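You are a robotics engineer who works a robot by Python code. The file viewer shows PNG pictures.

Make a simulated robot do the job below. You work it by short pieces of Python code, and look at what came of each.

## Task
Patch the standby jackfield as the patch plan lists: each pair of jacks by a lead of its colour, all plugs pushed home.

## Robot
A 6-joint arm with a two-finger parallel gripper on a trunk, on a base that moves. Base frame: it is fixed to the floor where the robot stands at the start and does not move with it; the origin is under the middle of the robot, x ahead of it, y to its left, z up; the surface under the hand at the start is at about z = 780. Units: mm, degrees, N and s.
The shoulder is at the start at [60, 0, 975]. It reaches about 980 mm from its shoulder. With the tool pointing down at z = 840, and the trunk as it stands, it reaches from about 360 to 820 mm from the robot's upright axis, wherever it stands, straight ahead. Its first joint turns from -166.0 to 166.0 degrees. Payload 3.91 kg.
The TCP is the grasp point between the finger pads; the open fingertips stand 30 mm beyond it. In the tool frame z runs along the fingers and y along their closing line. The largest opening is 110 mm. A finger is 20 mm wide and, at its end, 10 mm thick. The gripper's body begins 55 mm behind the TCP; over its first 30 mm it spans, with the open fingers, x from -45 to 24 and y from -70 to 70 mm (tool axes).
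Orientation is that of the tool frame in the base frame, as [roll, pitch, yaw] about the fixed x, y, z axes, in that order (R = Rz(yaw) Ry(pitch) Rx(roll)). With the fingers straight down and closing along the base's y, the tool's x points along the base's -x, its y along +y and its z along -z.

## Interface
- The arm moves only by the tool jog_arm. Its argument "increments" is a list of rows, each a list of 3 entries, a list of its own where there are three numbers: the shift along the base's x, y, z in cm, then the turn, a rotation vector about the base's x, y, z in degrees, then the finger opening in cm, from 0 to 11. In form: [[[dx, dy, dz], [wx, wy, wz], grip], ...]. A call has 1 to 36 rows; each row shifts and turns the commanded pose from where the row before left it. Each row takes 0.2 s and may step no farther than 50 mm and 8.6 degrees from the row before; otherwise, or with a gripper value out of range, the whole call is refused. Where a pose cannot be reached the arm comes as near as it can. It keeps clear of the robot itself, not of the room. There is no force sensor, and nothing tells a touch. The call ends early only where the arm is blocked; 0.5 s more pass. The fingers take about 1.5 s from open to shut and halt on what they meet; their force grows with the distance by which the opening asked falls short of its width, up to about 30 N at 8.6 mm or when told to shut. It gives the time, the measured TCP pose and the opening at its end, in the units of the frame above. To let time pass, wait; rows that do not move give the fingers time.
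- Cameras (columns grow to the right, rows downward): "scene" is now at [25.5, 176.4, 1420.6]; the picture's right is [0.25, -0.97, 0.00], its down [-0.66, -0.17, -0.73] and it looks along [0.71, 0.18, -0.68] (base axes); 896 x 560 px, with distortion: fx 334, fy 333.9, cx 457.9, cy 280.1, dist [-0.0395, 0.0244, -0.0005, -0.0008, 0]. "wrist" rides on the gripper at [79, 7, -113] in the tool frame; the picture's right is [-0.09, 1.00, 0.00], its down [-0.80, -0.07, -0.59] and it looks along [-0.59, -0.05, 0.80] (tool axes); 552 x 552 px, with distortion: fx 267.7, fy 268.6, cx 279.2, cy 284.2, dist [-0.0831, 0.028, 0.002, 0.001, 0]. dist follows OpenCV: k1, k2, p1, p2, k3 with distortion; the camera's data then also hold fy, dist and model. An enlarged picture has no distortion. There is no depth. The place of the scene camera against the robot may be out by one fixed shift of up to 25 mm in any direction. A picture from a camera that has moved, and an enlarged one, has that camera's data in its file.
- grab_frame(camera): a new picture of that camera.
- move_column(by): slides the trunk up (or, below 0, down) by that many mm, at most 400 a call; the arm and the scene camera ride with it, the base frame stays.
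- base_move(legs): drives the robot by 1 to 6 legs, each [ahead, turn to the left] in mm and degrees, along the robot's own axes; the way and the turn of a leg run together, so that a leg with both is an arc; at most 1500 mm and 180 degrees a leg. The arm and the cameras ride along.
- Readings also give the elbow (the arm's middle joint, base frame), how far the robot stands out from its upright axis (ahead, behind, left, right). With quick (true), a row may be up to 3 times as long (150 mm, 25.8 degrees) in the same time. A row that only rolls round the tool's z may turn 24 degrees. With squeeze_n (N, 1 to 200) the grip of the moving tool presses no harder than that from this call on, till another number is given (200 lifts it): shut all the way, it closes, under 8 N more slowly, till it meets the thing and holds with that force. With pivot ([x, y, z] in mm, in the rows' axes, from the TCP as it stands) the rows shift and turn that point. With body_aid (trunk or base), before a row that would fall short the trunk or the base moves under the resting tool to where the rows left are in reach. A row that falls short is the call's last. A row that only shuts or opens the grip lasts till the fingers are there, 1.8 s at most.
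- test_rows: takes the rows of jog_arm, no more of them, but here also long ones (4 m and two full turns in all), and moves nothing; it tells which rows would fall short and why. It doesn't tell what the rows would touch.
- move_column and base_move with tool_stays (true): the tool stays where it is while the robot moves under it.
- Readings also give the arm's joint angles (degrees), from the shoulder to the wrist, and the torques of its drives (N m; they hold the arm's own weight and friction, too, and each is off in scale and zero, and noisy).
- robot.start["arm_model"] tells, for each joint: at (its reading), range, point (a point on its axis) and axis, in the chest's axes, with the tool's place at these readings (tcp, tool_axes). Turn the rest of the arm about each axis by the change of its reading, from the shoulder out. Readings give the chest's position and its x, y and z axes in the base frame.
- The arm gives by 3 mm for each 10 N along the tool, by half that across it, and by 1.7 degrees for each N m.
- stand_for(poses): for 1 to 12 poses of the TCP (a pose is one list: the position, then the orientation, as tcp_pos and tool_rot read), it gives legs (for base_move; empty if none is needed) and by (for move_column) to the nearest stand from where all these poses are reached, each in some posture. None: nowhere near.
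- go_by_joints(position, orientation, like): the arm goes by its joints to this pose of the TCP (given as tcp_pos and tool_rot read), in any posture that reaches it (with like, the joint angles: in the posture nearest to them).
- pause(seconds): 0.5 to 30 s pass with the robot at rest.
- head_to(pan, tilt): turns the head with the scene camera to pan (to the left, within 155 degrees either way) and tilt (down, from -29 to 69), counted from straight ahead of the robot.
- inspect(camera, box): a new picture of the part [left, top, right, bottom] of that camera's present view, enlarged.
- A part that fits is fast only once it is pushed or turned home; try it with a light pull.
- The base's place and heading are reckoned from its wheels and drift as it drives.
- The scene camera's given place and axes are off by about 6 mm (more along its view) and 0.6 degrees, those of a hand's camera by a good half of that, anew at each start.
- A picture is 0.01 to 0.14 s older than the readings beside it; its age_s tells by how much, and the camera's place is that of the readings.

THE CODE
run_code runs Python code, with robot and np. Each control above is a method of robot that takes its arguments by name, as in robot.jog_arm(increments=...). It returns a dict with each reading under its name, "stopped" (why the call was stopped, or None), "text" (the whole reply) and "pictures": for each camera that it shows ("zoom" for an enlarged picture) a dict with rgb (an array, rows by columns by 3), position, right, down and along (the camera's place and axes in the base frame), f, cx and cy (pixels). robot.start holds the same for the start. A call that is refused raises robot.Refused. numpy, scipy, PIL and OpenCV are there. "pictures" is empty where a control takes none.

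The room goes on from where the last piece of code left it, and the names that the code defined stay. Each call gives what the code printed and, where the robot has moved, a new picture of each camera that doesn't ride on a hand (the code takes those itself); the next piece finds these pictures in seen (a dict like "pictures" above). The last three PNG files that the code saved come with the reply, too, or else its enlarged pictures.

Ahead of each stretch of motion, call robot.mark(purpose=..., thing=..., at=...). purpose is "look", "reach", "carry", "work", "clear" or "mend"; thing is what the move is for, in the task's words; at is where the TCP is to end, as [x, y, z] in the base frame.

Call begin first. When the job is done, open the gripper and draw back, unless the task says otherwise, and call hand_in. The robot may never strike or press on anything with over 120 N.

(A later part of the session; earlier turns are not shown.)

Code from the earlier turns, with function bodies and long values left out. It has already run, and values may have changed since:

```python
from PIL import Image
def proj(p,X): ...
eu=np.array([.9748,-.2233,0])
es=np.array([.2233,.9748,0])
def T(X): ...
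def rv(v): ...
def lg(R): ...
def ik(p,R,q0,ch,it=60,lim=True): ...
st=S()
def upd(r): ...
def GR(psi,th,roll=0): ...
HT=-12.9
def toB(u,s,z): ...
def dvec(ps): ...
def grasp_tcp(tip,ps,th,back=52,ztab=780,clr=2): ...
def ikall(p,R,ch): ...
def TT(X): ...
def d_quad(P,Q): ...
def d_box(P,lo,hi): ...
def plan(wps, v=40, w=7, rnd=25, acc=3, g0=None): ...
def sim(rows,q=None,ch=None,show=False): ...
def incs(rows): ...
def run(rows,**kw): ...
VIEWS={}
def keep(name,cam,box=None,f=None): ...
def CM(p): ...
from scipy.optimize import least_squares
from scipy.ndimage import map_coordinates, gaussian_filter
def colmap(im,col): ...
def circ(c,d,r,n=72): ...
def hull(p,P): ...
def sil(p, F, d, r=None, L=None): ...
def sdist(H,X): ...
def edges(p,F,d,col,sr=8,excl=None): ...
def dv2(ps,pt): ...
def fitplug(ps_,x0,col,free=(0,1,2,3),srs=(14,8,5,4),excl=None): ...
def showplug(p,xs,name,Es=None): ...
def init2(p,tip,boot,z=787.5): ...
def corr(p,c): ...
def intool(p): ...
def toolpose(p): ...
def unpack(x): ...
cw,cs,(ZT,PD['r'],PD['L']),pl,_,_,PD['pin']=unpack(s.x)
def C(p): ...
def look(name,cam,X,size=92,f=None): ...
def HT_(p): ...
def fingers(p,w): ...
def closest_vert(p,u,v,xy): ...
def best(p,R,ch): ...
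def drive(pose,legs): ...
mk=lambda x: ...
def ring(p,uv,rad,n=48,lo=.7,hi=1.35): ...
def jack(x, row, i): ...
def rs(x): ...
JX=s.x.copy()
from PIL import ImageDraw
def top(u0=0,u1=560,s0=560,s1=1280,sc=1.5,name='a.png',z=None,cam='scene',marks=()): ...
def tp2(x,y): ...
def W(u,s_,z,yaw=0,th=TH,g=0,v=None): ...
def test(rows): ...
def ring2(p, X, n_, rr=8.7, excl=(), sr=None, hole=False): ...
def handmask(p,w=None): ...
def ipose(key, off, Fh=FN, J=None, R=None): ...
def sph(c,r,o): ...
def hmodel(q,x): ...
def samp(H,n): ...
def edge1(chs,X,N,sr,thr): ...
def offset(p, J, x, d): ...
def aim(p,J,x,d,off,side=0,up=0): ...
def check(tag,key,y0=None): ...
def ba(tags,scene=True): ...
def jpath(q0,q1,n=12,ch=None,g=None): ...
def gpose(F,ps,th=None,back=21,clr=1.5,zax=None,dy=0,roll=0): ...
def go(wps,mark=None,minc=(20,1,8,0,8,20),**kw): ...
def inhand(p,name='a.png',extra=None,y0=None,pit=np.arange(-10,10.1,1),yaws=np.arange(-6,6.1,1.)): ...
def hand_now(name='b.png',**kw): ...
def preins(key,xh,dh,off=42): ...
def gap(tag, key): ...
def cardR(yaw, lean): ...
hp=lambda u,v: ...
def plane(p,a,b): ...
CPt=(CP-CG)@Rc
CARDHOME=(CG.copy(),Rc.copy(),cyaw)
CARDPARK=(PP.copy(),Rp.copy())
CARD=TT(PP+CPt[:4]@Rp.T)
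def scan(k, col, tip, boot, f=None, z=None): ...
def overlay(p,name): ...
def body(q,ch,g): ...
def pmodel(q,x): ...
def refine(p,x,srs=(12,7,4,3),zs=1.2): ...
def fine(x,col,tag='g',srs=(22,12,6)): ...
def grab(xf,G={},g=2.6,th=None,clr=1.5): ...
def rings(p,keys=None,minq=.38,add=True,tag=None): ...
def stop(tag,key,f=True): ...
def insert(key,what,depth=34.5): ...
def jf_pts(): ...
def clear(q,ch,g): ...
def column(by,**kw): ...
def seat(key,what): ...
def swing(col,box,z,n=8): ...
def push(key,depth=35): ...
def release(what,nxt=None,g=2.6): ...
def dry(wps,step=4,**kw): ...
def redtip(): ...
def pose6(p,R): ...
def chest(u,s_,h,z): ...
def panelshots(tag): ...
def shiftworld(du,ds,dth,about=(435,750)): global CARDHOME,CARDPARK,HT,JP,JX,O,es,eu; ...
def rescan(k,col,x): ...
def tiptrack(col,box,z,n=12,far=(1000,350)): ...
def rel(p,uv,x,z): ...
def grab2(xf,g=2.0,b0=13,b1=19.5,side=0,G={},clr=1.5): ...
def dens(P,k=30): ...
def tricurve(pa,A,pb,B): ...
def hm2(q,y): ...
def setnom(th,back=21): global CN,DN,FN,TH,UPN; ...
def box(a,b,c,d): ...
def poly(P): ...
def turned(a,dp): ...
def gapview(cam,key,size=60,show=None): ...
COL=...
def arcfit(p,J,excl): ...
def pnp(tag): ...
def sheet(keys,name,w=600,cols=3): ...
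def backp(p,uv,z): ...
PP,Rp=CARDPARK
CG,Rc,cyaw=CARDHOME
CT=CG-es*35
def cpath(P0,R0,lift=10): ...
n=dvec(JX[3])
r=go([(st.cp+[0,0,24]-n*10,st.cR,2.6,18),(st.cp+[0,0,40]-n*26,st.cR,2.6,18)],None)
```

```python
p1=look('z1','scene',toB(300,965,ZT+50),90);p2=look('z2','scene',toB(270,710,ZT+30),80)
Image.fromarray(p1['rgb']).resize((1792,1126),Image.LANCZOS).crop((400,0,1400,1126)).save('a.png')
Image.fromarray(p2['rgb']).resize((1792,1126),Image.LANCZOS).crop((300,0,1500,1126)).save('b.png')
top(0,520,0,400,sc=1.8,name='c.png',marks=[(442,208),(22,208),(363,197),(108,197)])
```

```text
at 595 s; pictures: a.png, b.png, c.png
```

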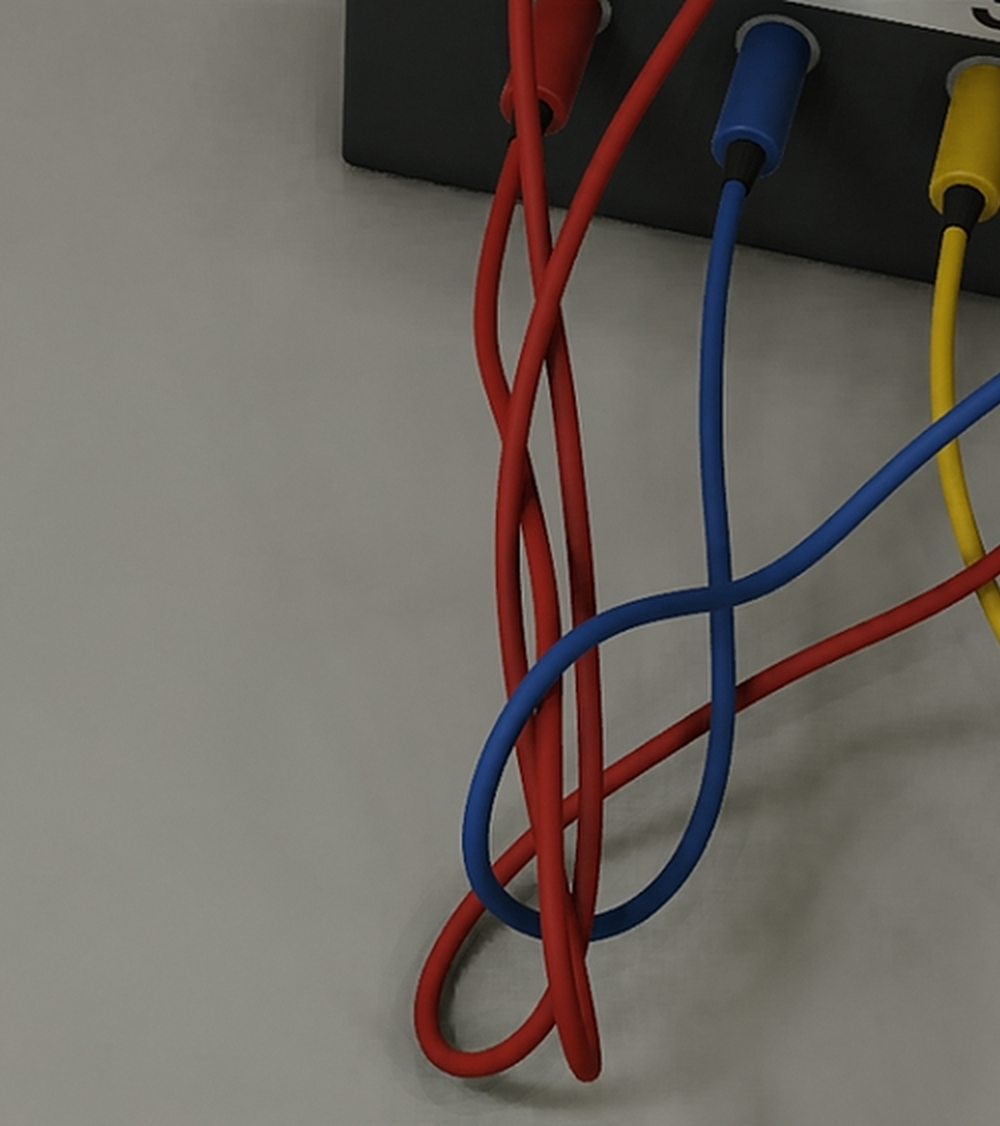

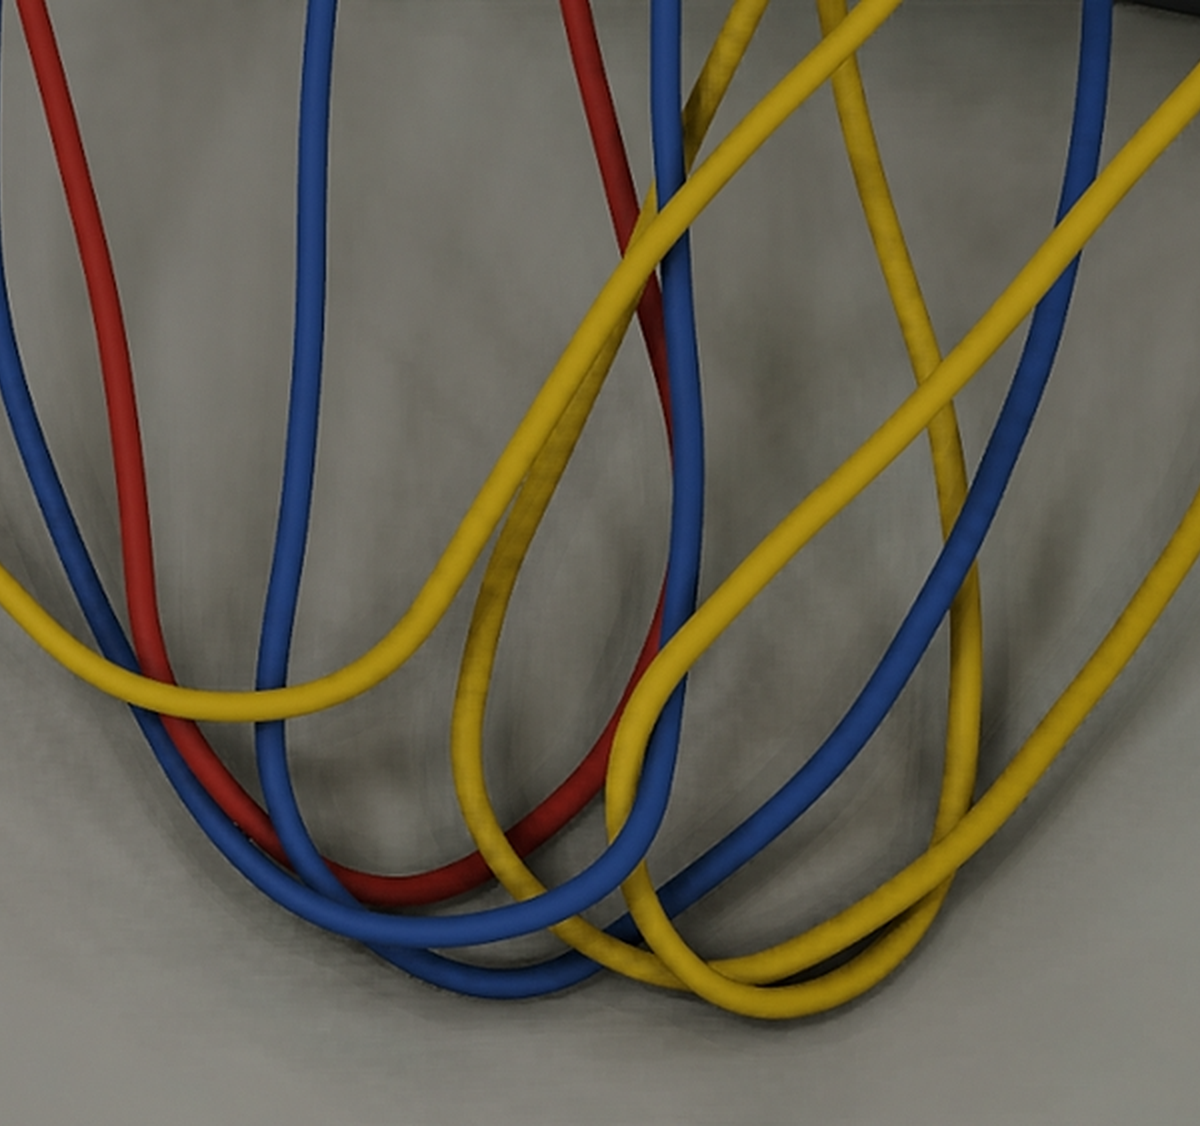

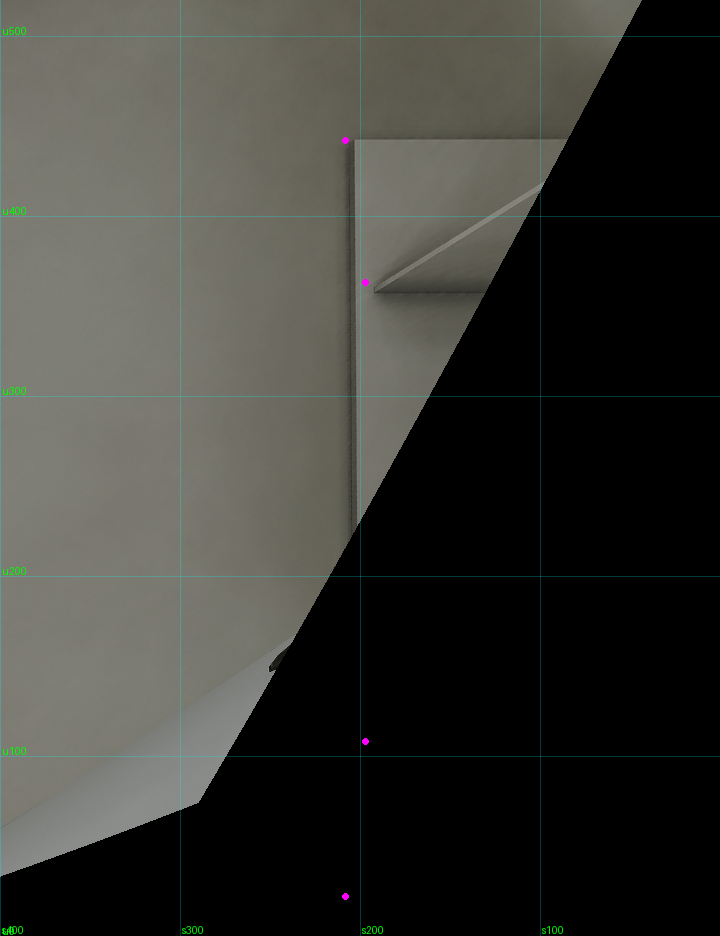

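```python
hov=PP-Rp[:,2]*95
Rm=rv(lg(Rp@st.cR.T)*.8)@st.cR
wps=[(toB(262,290,1135),Rm,4.0),(hov,Rp,4.0,28)]
rows=dry(wps,step=2)
r=go(wps,('reach','patch plan card',PP),minc=(15,1,8,0,8,20))
if r: pw=keep('c4','wrist',None,'a.png');print(T(st.p),T(toolpose(pw)[0]))
```

```text
rows 15 ikerr 0.0 maxdq 3.6 min|j6| 35.6 clear [ 34. 130. 211. 280. 224. 307.] at [14  0  0 14 14  0] endq [ 49.  22.  82. -23.  57. -37.]
0 [ 372.  587. 1146.] [ 17.   1. 106.  13.  37. -22.] 0.0
2 [ 352.  534. 1144.] [ 22.   1. 104.   9.  43. -24.] 0.0
4 [ 326.  463. 1141.] [ 29.   4. 100.   3.  49. -28.] 0.0
6 [ 300.  392. 1139.] [ 35.   7.  95.  -4.  54. -31.] 0.0
8 [ 274.  321. 1136.] [ 40.  11.  90. -11.  57. -34.] 0.0
10 [ 255.  267. 1126.] [ 44.  15.  86. -16.  58. -36.] 0.0
12 [ 240.  219. 1110.] [ 47.  20.  83. -20.  57. -37.] 0.0
14 [ 232.  191. 1101.] [ 49.  22.  82. -23.  57. -37.] 0.0
rows 15 ikerr 0.0 maxdq 3.6 min|j6| 35.6 clear [ 34. 130. 211. 280. 224. 307.] at [14  0  0 14 14  0] endq [ 49.  22.  82. -23.  57. -37.]
every row is in reach ... 
t 598.0 tcp [ 514.1  108.8 1098.6] err [ 0.32 -0.08 -2.22] [0.2, -0.46, -0.3] w 40.2 q [ 48.8  22.2  81.5 -22.6  57.  -37.2] chz 976.0
[ 232.35  191.2  1098.6 ] [ 233.71  192.05 1099.29]
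at 598 s; pictures: scene, a.png
```

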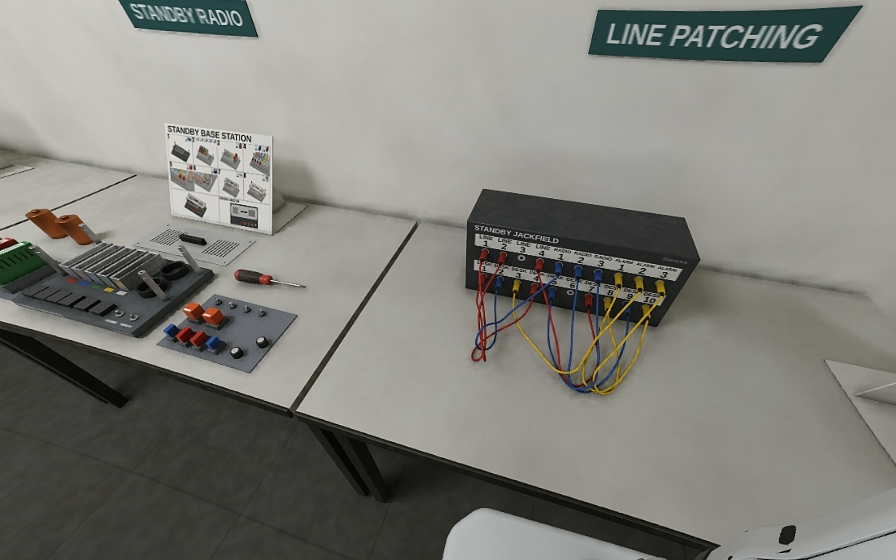

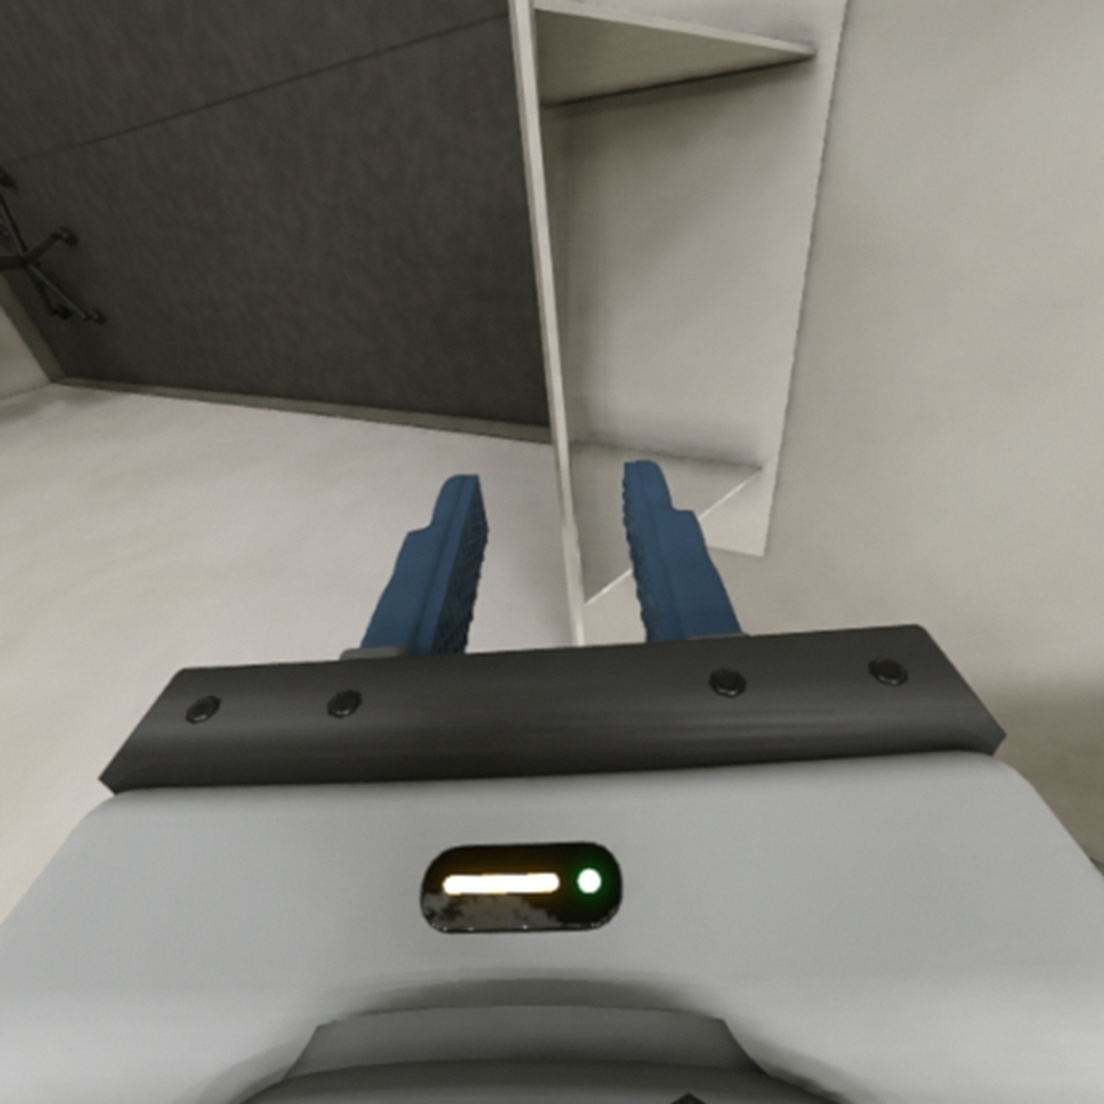

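```python
tp,tR=toolpose(pw);q_=C(pw)
def toplane(p,uv,zt):
    tp,tR=toolpose(p);s=least_squares(lambda v:proj(C(p),tp+tR@np.r_[v,zt])[0]-uv,[0,0]);return s.x
for uv in[(521,2),(543,250),(574,600)]: print(toplane(pw,np.array(uv)/2-.25,57))
print({a:T(backp(pw,np.array(b)/2-.25,ZT+3))[:2].round(0).tolist() for a,b in dict(Ltip=(812,54),Rtip=(762,467),corner=(764,555),back0=(846,3)).items()})
for uv in[(473,2),(508,250),(543,600)]: print('c3',toplane(VIEWS['c3'],np.array(uv)/2-.25,-38))
```

```text
[114.38   2.59]
[63.45  2.53]
[-62.44   2.31]
{'Ltip': [106.0, 196.0], 'Rtip': [355.0, 197.0], 'corner': [438.0, 209.0], 'back0': [89.0, 209.0]}
c3 [93.91  0.92]
c3 [71.64  1.43]
c3 [16.75  0.06]
at 598 s; pictures: none, as the robot has not moved
```

```python
PG=PP+Rp[:,1]*2.2-eu*2.5
rows=plan([(PG,Rp,3.0)],v=24);rows+=[(rows[-1][0],rows[-1][1],0.0)]
r=run(rows)
pw=keep('c5','wrist',None,'a.png');print(T(st.p),T(toolpose(pw)[0]))
look('cs5','scene',toB(400,190,ZT),60,'b.png')
```

```text
t 600.5 tcp [ 502.6   67.3 1015.1] err [ 1.28 -0.09 -1.1 ] [-0.87, 0.21, -0.3] w 2.7 q [ 51.6  29.2  84.  -25.8  46.7 -34.8] chz 976.0
[ 230.78  148.16 1015.1 ] [ 231.82  148.64 1016.16]
at 601 s; pictures: scene, a.png, b.png
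```

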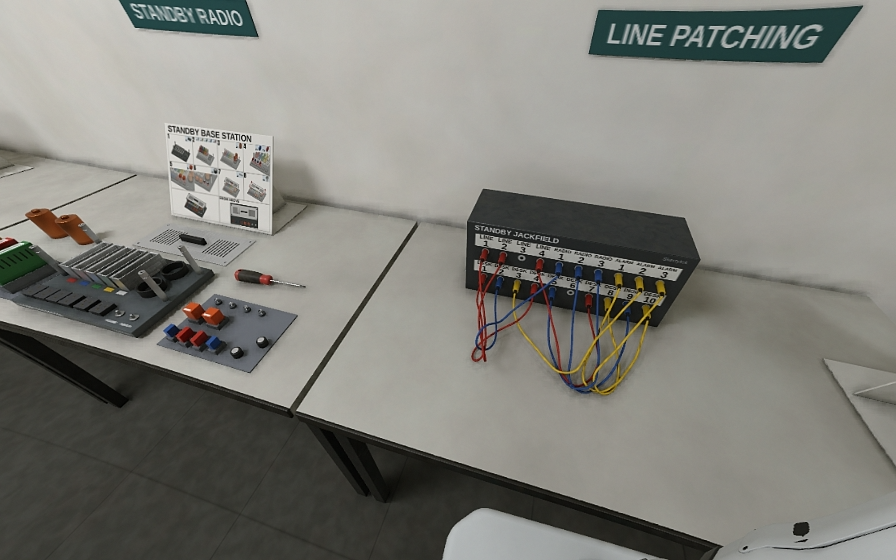

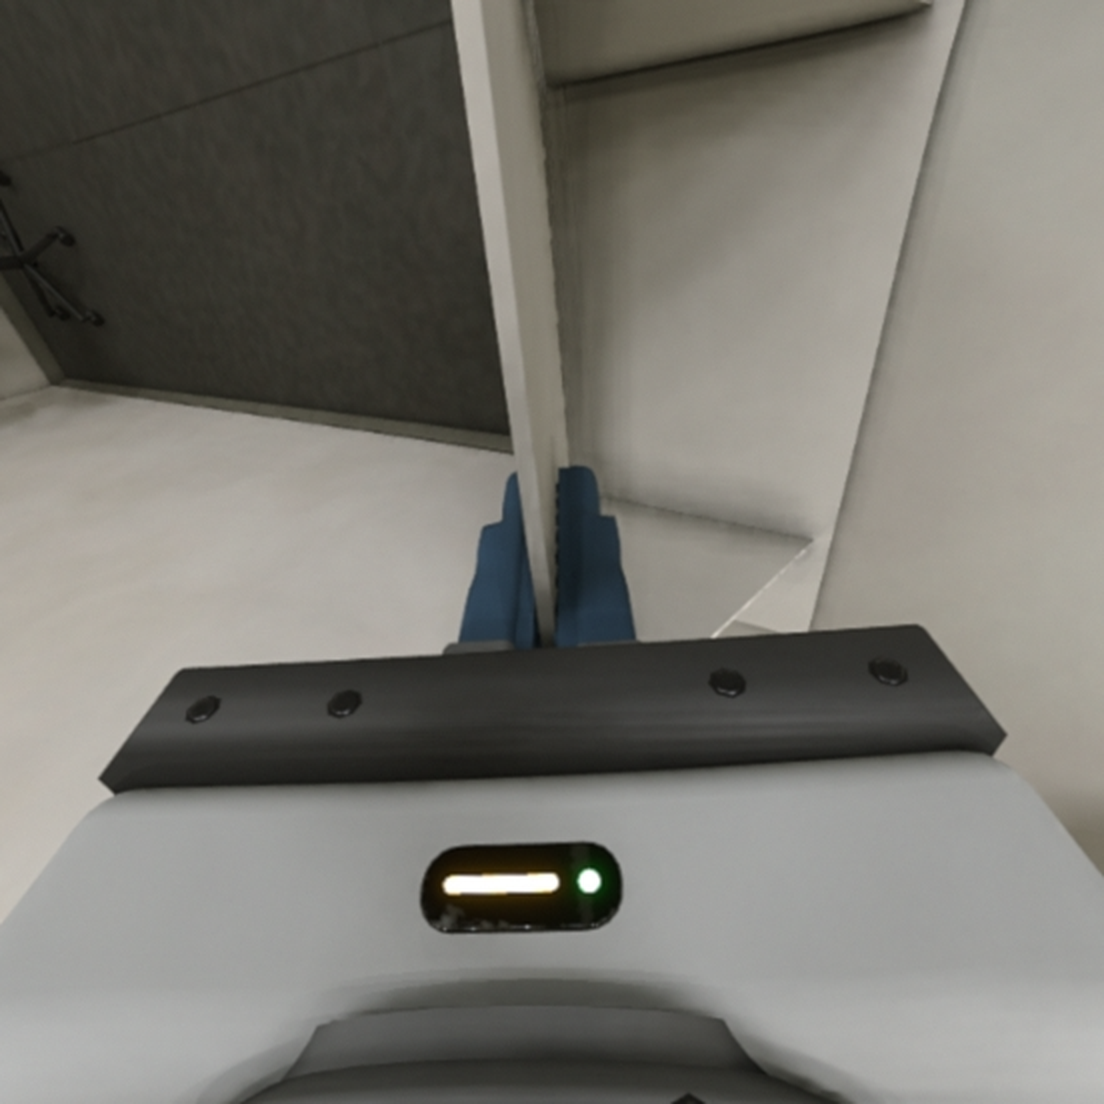

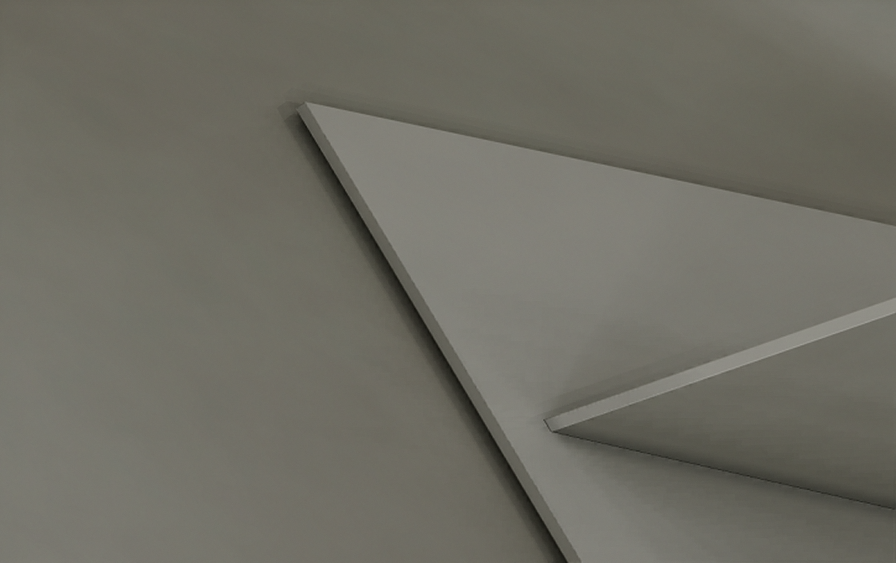

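```python
def lean(R): return np.degrees(np.arccos(-R[2,2])),np.degrees(np.arcsin(R[2,0]))
for k in('c2','c3','c4','c5'): print(k,np.round(lean(toolpose(VIEWS[k])[1]),2),np.round(lean(VIEWS[k]['R']),2),np.round(lean(VIEWS[k]['cR']),2))
def edgepts(p,ys,x0,x1,sign,sr=5):
    g=gaussian_filter(p['rgb'].astype(float).mean(2),.7);out=[]
    for y in ys:
        xc=x0[0]+(x1[0]-x0[0])*(y-x0[1])/(x1[1]-x0[1]);o=np.arange(-sr,sr,.1);pf=map_coordinates(g,[np.full(len(o),y),xc+o],order=3);gr=np.gradient(pf)*sign;out.append((xc+o[np.argmax(gr)],y))
    return np.array(out)
c4,c5=VIEWS['c4'],VIEWS['c5']
b4=edgepts(c4,np.arange(10,260,10.),(423,0),(382,277),-1);b5=edgepts(c5,np.arange(10,300,10.),(483,0),(406,314),-1,7)
B4=np.array([backp(c4,uv,ZT+4) for uv in b4]);print('back edge c4',np.round([T(b)[:2] for b in B4[::5]],1).tolist())
B5=np.array([backp(c5,uv,ZT+4) for uv in b5]);print('back edge c5',np.round([T(b)[:2] for b in B5[::5]],1).tolist())
t4=edgepts(c4,np.arange(10,200,10.),(255,0),(273,200),1,4);t5=edgepts(c5,np.arange(10,200,10.),(226,0),(252,200),1,5)
for p,t,zt in((c4,t4,57),(c5,t5,-39)):
    tp,tR=toolpose(p);print(np.round([T(tp+tR@np.r_[toplane(p,uv,zt),zt]) for uv in t[::4]],1).tolist())
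```

```text
c2 [29.45  0.06] [29.5 -0. ] [28.4 -0. ]
c3 [28.78  0.04] [28.8 -0.1] [28.4 -0. ]
c4 [28.24 -0.29] [28.1 -0.4] [28.4 -0. ]
c5 [29.19 -0.05] [29.3 -0. ] [28.4 -0. ]
back edge c4 [[95.4, 208.4], [135.8, 207.9], [185.0, 208.1], [243.9, 208.2], [314.7, 207.9]]
back edge c5 [[112.7, 211.4], [141.5, 211.3], [177.5, 211.0], [221.2, 210.9], [274.1, 210.5], [339.5, 210.1]]
[[122.2, 165.3, 1048.7], [136.8, 165.2, 1048.8], [153.6, 165.1, 1048.9], [172.8, 165.0, 1048.9], [194.7, 165.0, 1049.0]]
[[139.3, 166.8, 1050.7], [145.5, 166.9, 1050.7], [152.7, 166.8, 1050.7], [161.0, 166.8, 1050.7], [170.5, 166.7, 1050.8]]
at 601 s; pictures: none, as the robot has not moved
```

```python
CARDP=CARD.copy();CARD=CARD+np.array([0,-3000.,0])   # the card now rides in the hand
LN=30.2;z0=1016.2
CT=toB(285,481,z0)
wps=[(toB(230,150,z0+12),cardR(90,LN),0,9),(toB(238,174,z0+13),cardR(80,LN),0),(toB(262,262,z0+13),cardR(35,LN),0),(toB(281,340,z0+10),cardR(0,LN),0),(toB(285,385,z0+4),cardR(-5,LN),0,16)]
rows=dry(wps,step=2,v=26,w=5,rnd=12)
Z=np.array([[ (p+R@(np.array(c)))[2] for c in CPt[[0,1,4,5]]] for p,R,g in rows]);print((Z.min(1)-ZT).round(1))
r=go(wps,('carry','patch plan card back to its place',CT),v=26,w=5,rnd=12)
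if r:
    pw=keep('c6','wrist',None,'a.png');print(T(st.p),T(toolpose(pw)[0]),lean(toolpose(pw)[1]),lean(st.R))
    look('cs6','scene',toB(260,640,ZT+20),130,'b.png')
```

```text
rows 25 ikerr 0.0 maxdq 6.1 min|j6| 46.7 clear [2959.  199.  143.  209.  205.  263.] at [ 0 24 24 24 20 24] endq [ 33.  35.  74. -13.  99.  66.]
0 [ 230.  150. 1021.] [ 51.  29.  84. -26.  48. -35.] 0.0
2 [ 233.  159. 1028.] [ 50.  28.  84. -28.  49. -29.] 0.0
4 [ 240.  180. 1029.] [ 47.  29.  83. -31.  55. -17.] 0.0
6 [ 245.  198. 1029.] [ 45.  30.  82. -32.  62.  -6.] 0.0
8 [ 250.  217. 1029.] [ 43.  31.  80. -32.  68.   4.] 0.0
10 [ 255.  236. 1029.] [ 41.  32.  78. -31.  75.  13.] 0.0
12 [ 260.  255. 1029.] [ 39.  34.  75. -30.  81.  21.] 0.0
14 [ 265.  275. 1029.] [ 38.  35.  73. -27.  86.  30.] 0.0
16 [ 270.  297. 1028.] [ 37.  36.  71. -24.  91.  39.] 0.0
18 [ 276.  318. 1027.] [ 36.  37.  70. -21.  96.  48.] 0.0
20 [ 280.  339. 1026.] [ 35.  37.  69. -17.  99.  57.] 0.0
22 [ 283.  366. 1023.] [ 34.  36.  72. -14.  99.  62.] 0.0
24 [ 285.  385. 1020.] [ 33.  35.  74. -13.  99.  66.] 0.0
[ 2.6  6.5  9.2  9.9 10.1 10.1 10.1 10.1 10.1 10.1 10.1 10.1 10.1 10.   9.6  9.2  8.8  8.4  8.   7.5  6.9  5.6  3.7  1.9  1.1]
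rows 25 ikerr 0.0 maxdq 6.1 min|j6| 46.7 clear [2959.  199.  143.  209.  205.  263.] at [ 0 24 24 24 20 24] endq [ 33.  35.  74. -13.  99.  66.]
every row is in reach ... 
t 605.9 tcp [ 610.3  284.9 1017.9] err [ 0.03 -0.24 -2.3 ] [-0.16, 0.16, -0.1] w 2.7 q [ 32.6  35.   74.2 -12.8  98.3  65.9] chz 975.9
[ 285.12  384.81 1017.9 ] [ 285.    383.72 1018.46] (np.float64(30.103422298177268), np.float64(-0.27898366434431865)) (np.float64(30.300597348675005), np.float64(-0.20000000000000295))
at 606 s; pictures: scene, a.png, b.png
```

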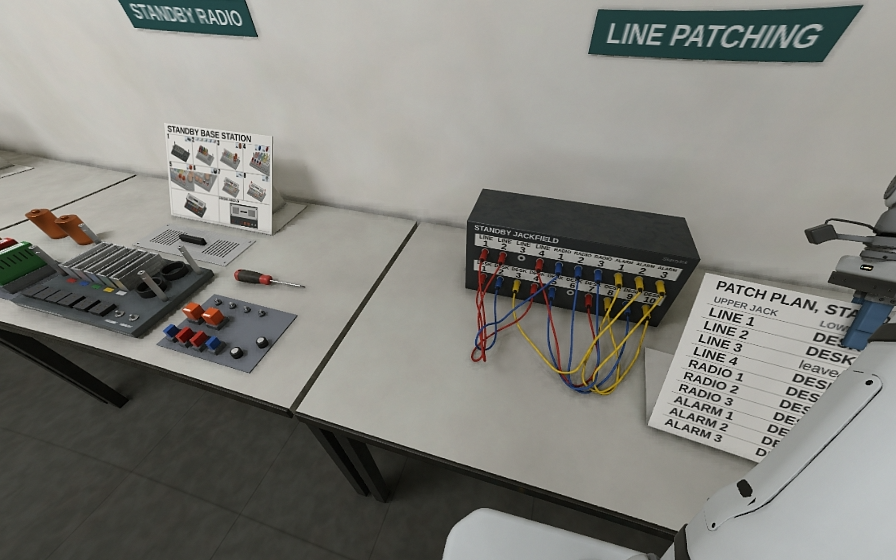

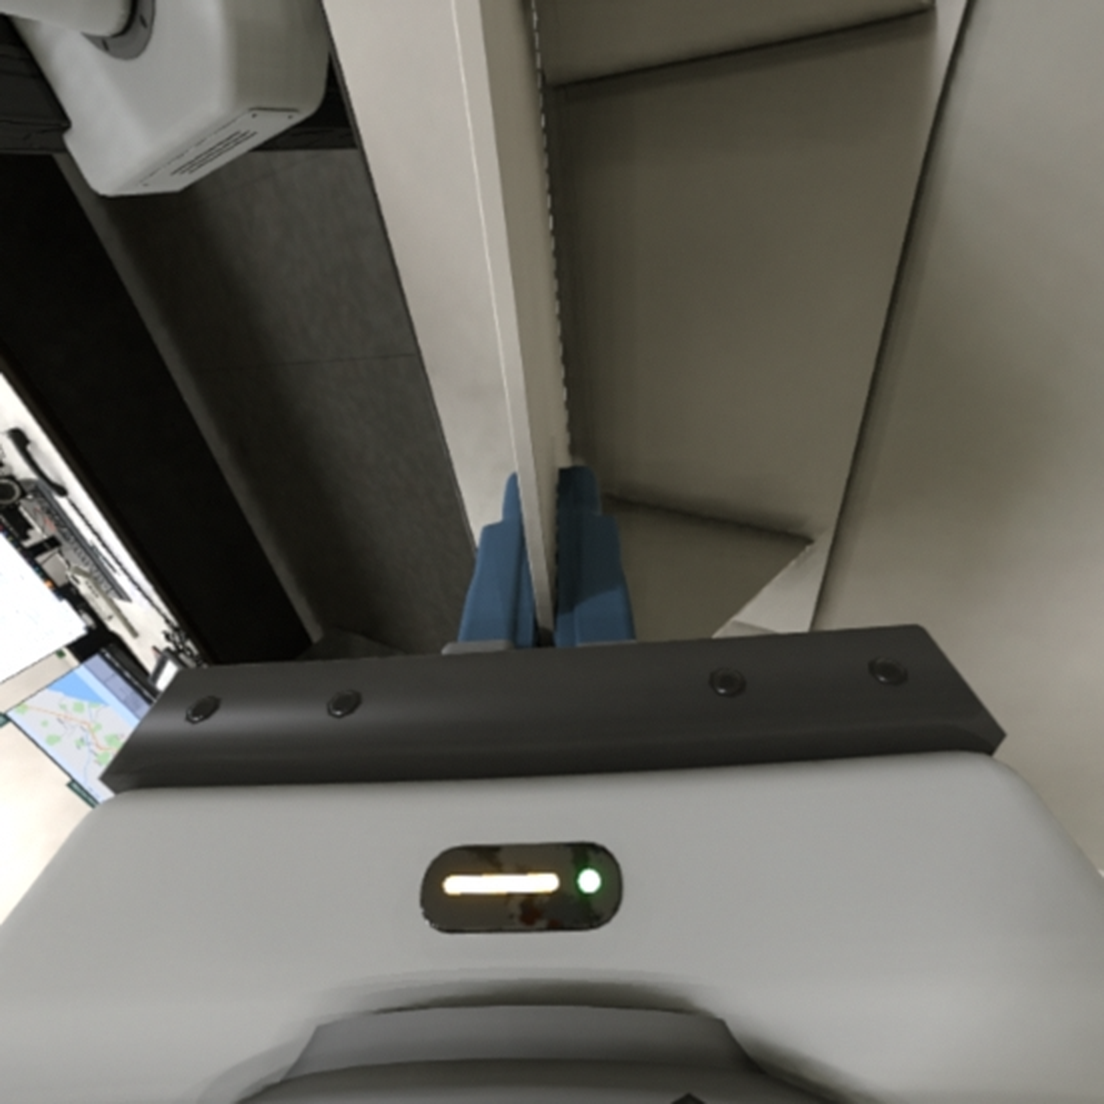

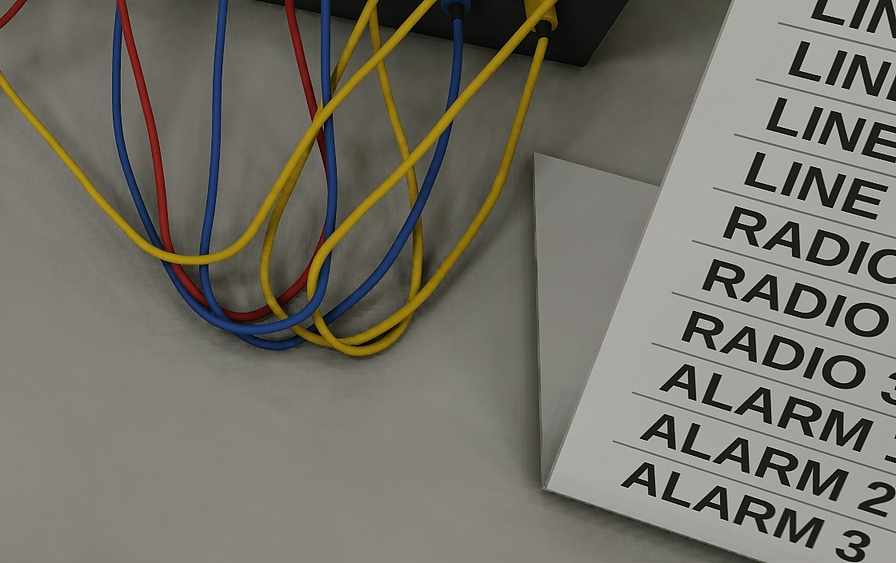

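```python
Rk=cardR(-5,LN)
r=go([(toB(285,405,z0+3),Rk,0,10),(toB(285,481,z0+2.8),Rk,0,10)],None,v=10,rnd=4)
if r:
    pw=keep('c7','wrist',None,'a.png');print(T(st.p),T(toolpose(pw)[0]),lean(toolpose(pw)[1]),lean(st.R))
    look('cs7','scene',toB(260,720,ZT+20),130,'b.png');look('cs7z','scene',toB(250,705,ZT+5),56,'c.png')
```

```text
rows 13 ikerr 0.0 maxdq 1.2 min|j6| 95.5 clear [3164.  138.   92.  208.  208.  263.] at [ 0 12 12 12  0 10] endq [24. 29. 85. -9. 95. 74.]
every row is in reach ... 
t 608.8 tcp [ 633.2  377.6 1017.5] err [ 0.68 -0.93 -1.5 ] [-0.16, 0.16, -0.1] w 2.7 q [24.4 28.6 85.  -8.8 95.3 74.3] chz 975.9
[ 285.91  480.3  1017.5 ] [ 285.11  480.29 1016.99] (np.float64(30.14212473186839), np.float64(-0.2689848027680007)) (np.float64(30.300597348675005), np.float64(-0.20000000000000295))
at 609 s; pictures: scene, a.png, b.png, c.png
```

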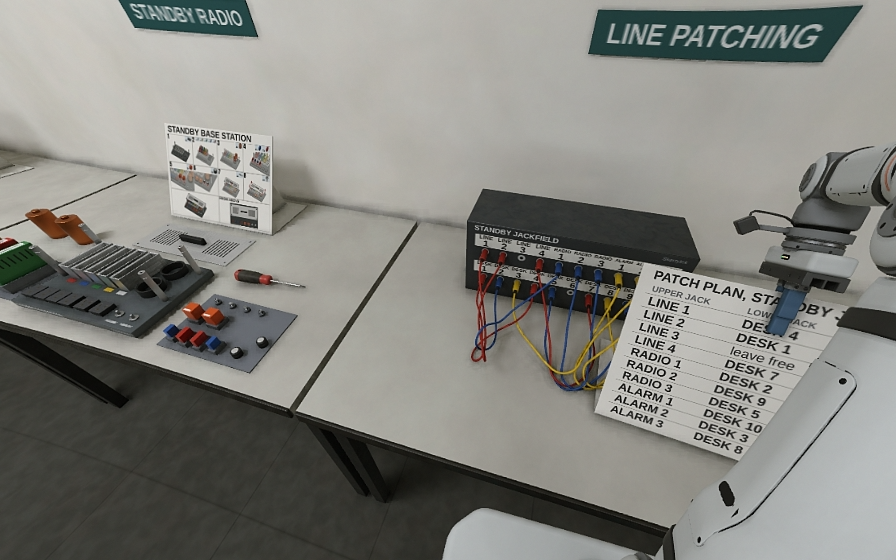

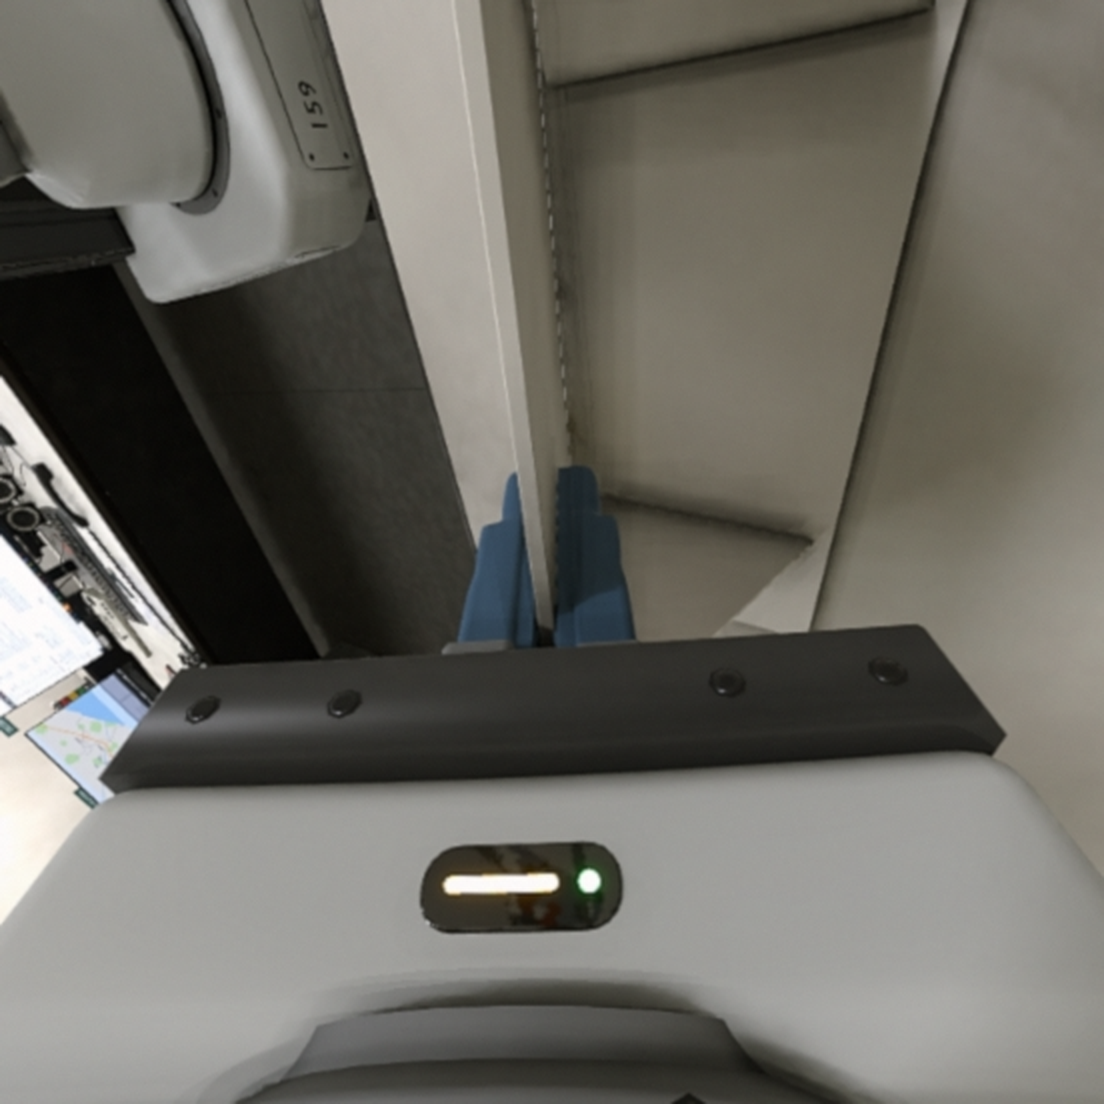

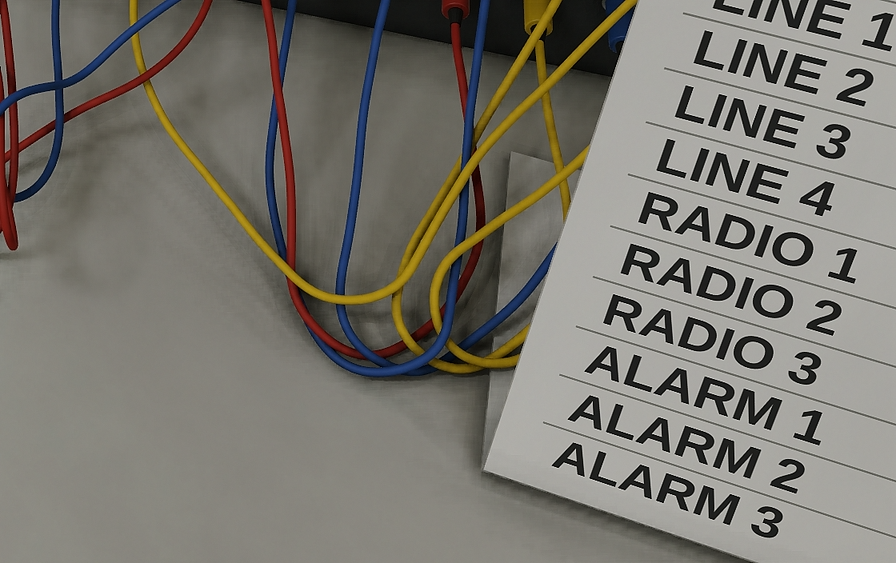

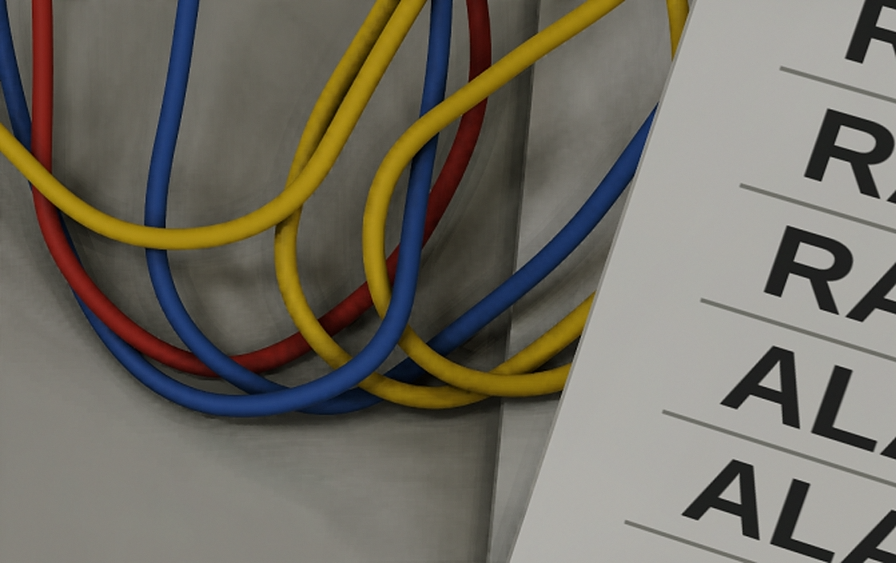

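```python
s5=VIEWS['s5'];now=keep('sn','scene')
def crop(p,c,r=14,k=12):
    x,y=int(c[0]),int(c[1]);im=Image.fromarray(p['rgb'][y-r:y+r,x-r:x+r]).resize((2*r*k,2*r*k),Image.BICUBIC);d=ImageDraw.Draw(im);X=(c[0]-x+r+.5)*k;Y=(c[1]-y+r+.5)*k;d.ellipse([X-3,Y-3,X+3,Y+3],fill=(255,0,255));return np.array(im)
A=dict(fl=((497.5,391),ZT+3),tl=((533,245.5),1050),jfbl=((408,284),ZT),jftl=((402,210),997))
B=dict(fl=((594.5,412),ZT+3),tl=((644.5,263),1050),jfbl=((465,288),ZT),jftl=((467,221),997))
for k in A: print(k,T(backp(s5,np.array(A[k][0]),A[k][1])).round(0),T(backp(now,np.array(B[k][0]),B[k][1])).round(0))
Image.fromarray(np.vstack([np.hstack([crop(s5,A[k][0]) for k in A]),np.hstack([crop(now,B[k][0]) for k in B])])).save('a.png')
```

```text
fl [171. 740. 785.] [175. 697. 785.]
tl [ 322.  727. 1050.] [ 323.  686. 1050.]
jfbl [ 417. 1036.  782.] [ 439. 1032.  782.]
jftl [ 446. 1039.  997.] [ 438. 1030.  997.]
at 609 s; pictures: a.png
```

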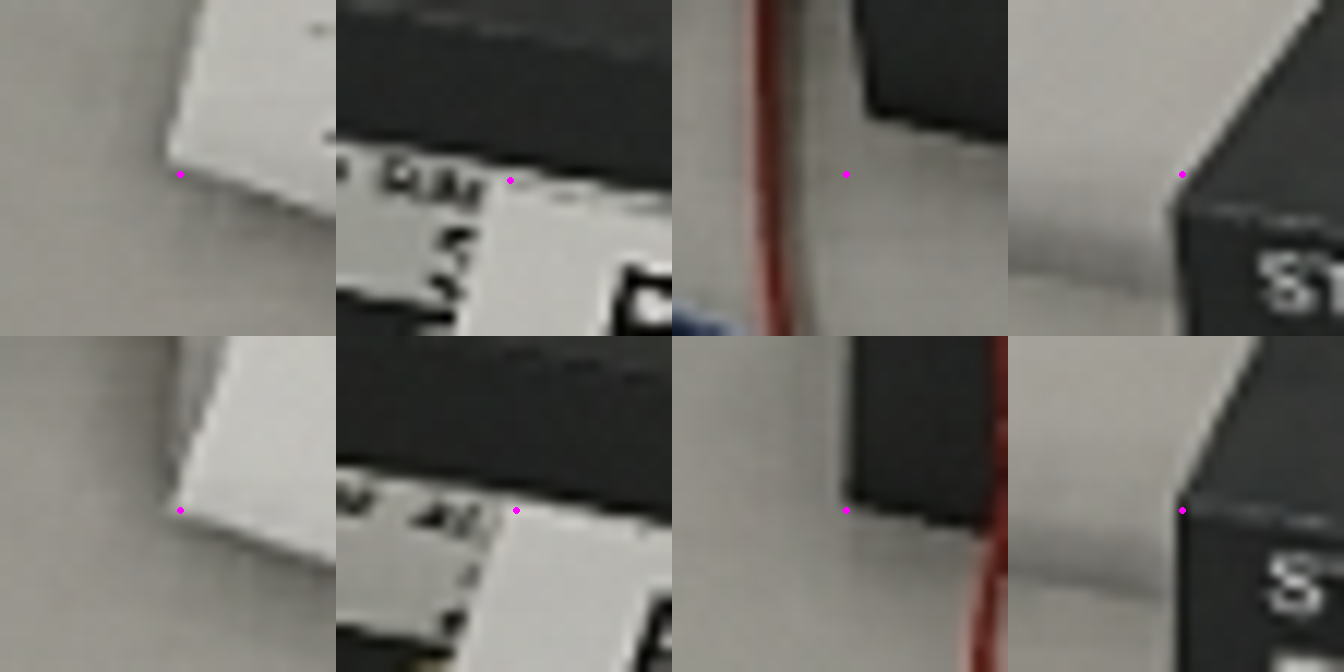

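```python
A=dict(fl=((496.5,390),ZT+3),tl=((531.3,244.8),1050),jfbl=((409.8,279),ZT),jftl=((401,212.7),997))
B=dict(fl=((594.3,412),ZT+3),tl=((643.3,262),1050),jfbl=((464.8,287),ZT),jftl=((466.5,219.7),997))
for k in A: print(k,T(backp(s5,np.array(A[k][0]),A[k][1])).round(0),T(backp(now,np.array(B[k][0]),B[k][1])).round(0))
CT=toB(285,493,z0-.6)
r=go([(toB(285,493,z0+2.6),Rk,0,8),(CT,Rk,0,4)],('carry','patch plan card back to its place',CT),v=8,rnd=1)
pw=keep('c8','wrist',None,'a.png');print(T(st.p),T(toolpose(pw)[0]),lean(toolpose(pw)[1]),lean(st.R))
look('cs8','scene',toB(260,720,ZT+20),130,'b.png')
```

```text
fl [173. 742. 785.] [175. 697. 785.]
tl [ 323.  730. 1050.] [ 325.  688. 1050.]
jfbl [ 437. 1038.  782.] [ 443. 1034.  782.]
jftl [ 434. 1036.  997.] [ 443. 1033.  997.]
rows 5 ikerr 0.0 maxdq 0.5 min|j6| 94.8 clear [3259.  133.   85.  205.  214.  263.] at [0 4 4 4 0 4] endq [23. 28. 86. -8. 95. 75.]
t 609.9 tcp [ 637.4  389.6 1015.4] err [ 2.1  -0.61 -0.2 ] [-0.13, -0.06, -0.3] w 2.7 q [23.3 28.2 86.1 -8.1 94.7 75.4] chz 976.0
[ 287.21  492.94 1015.4 ] [ 286.64  493.31 1015.67] (np.float64(30.182893522764683), np.float64(-0.07368479662793614)) (np.float64(30.100150542168343), np.float64(-0.09999999999999962))
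at 610 s; pictures: scene, a.png, b.png
```

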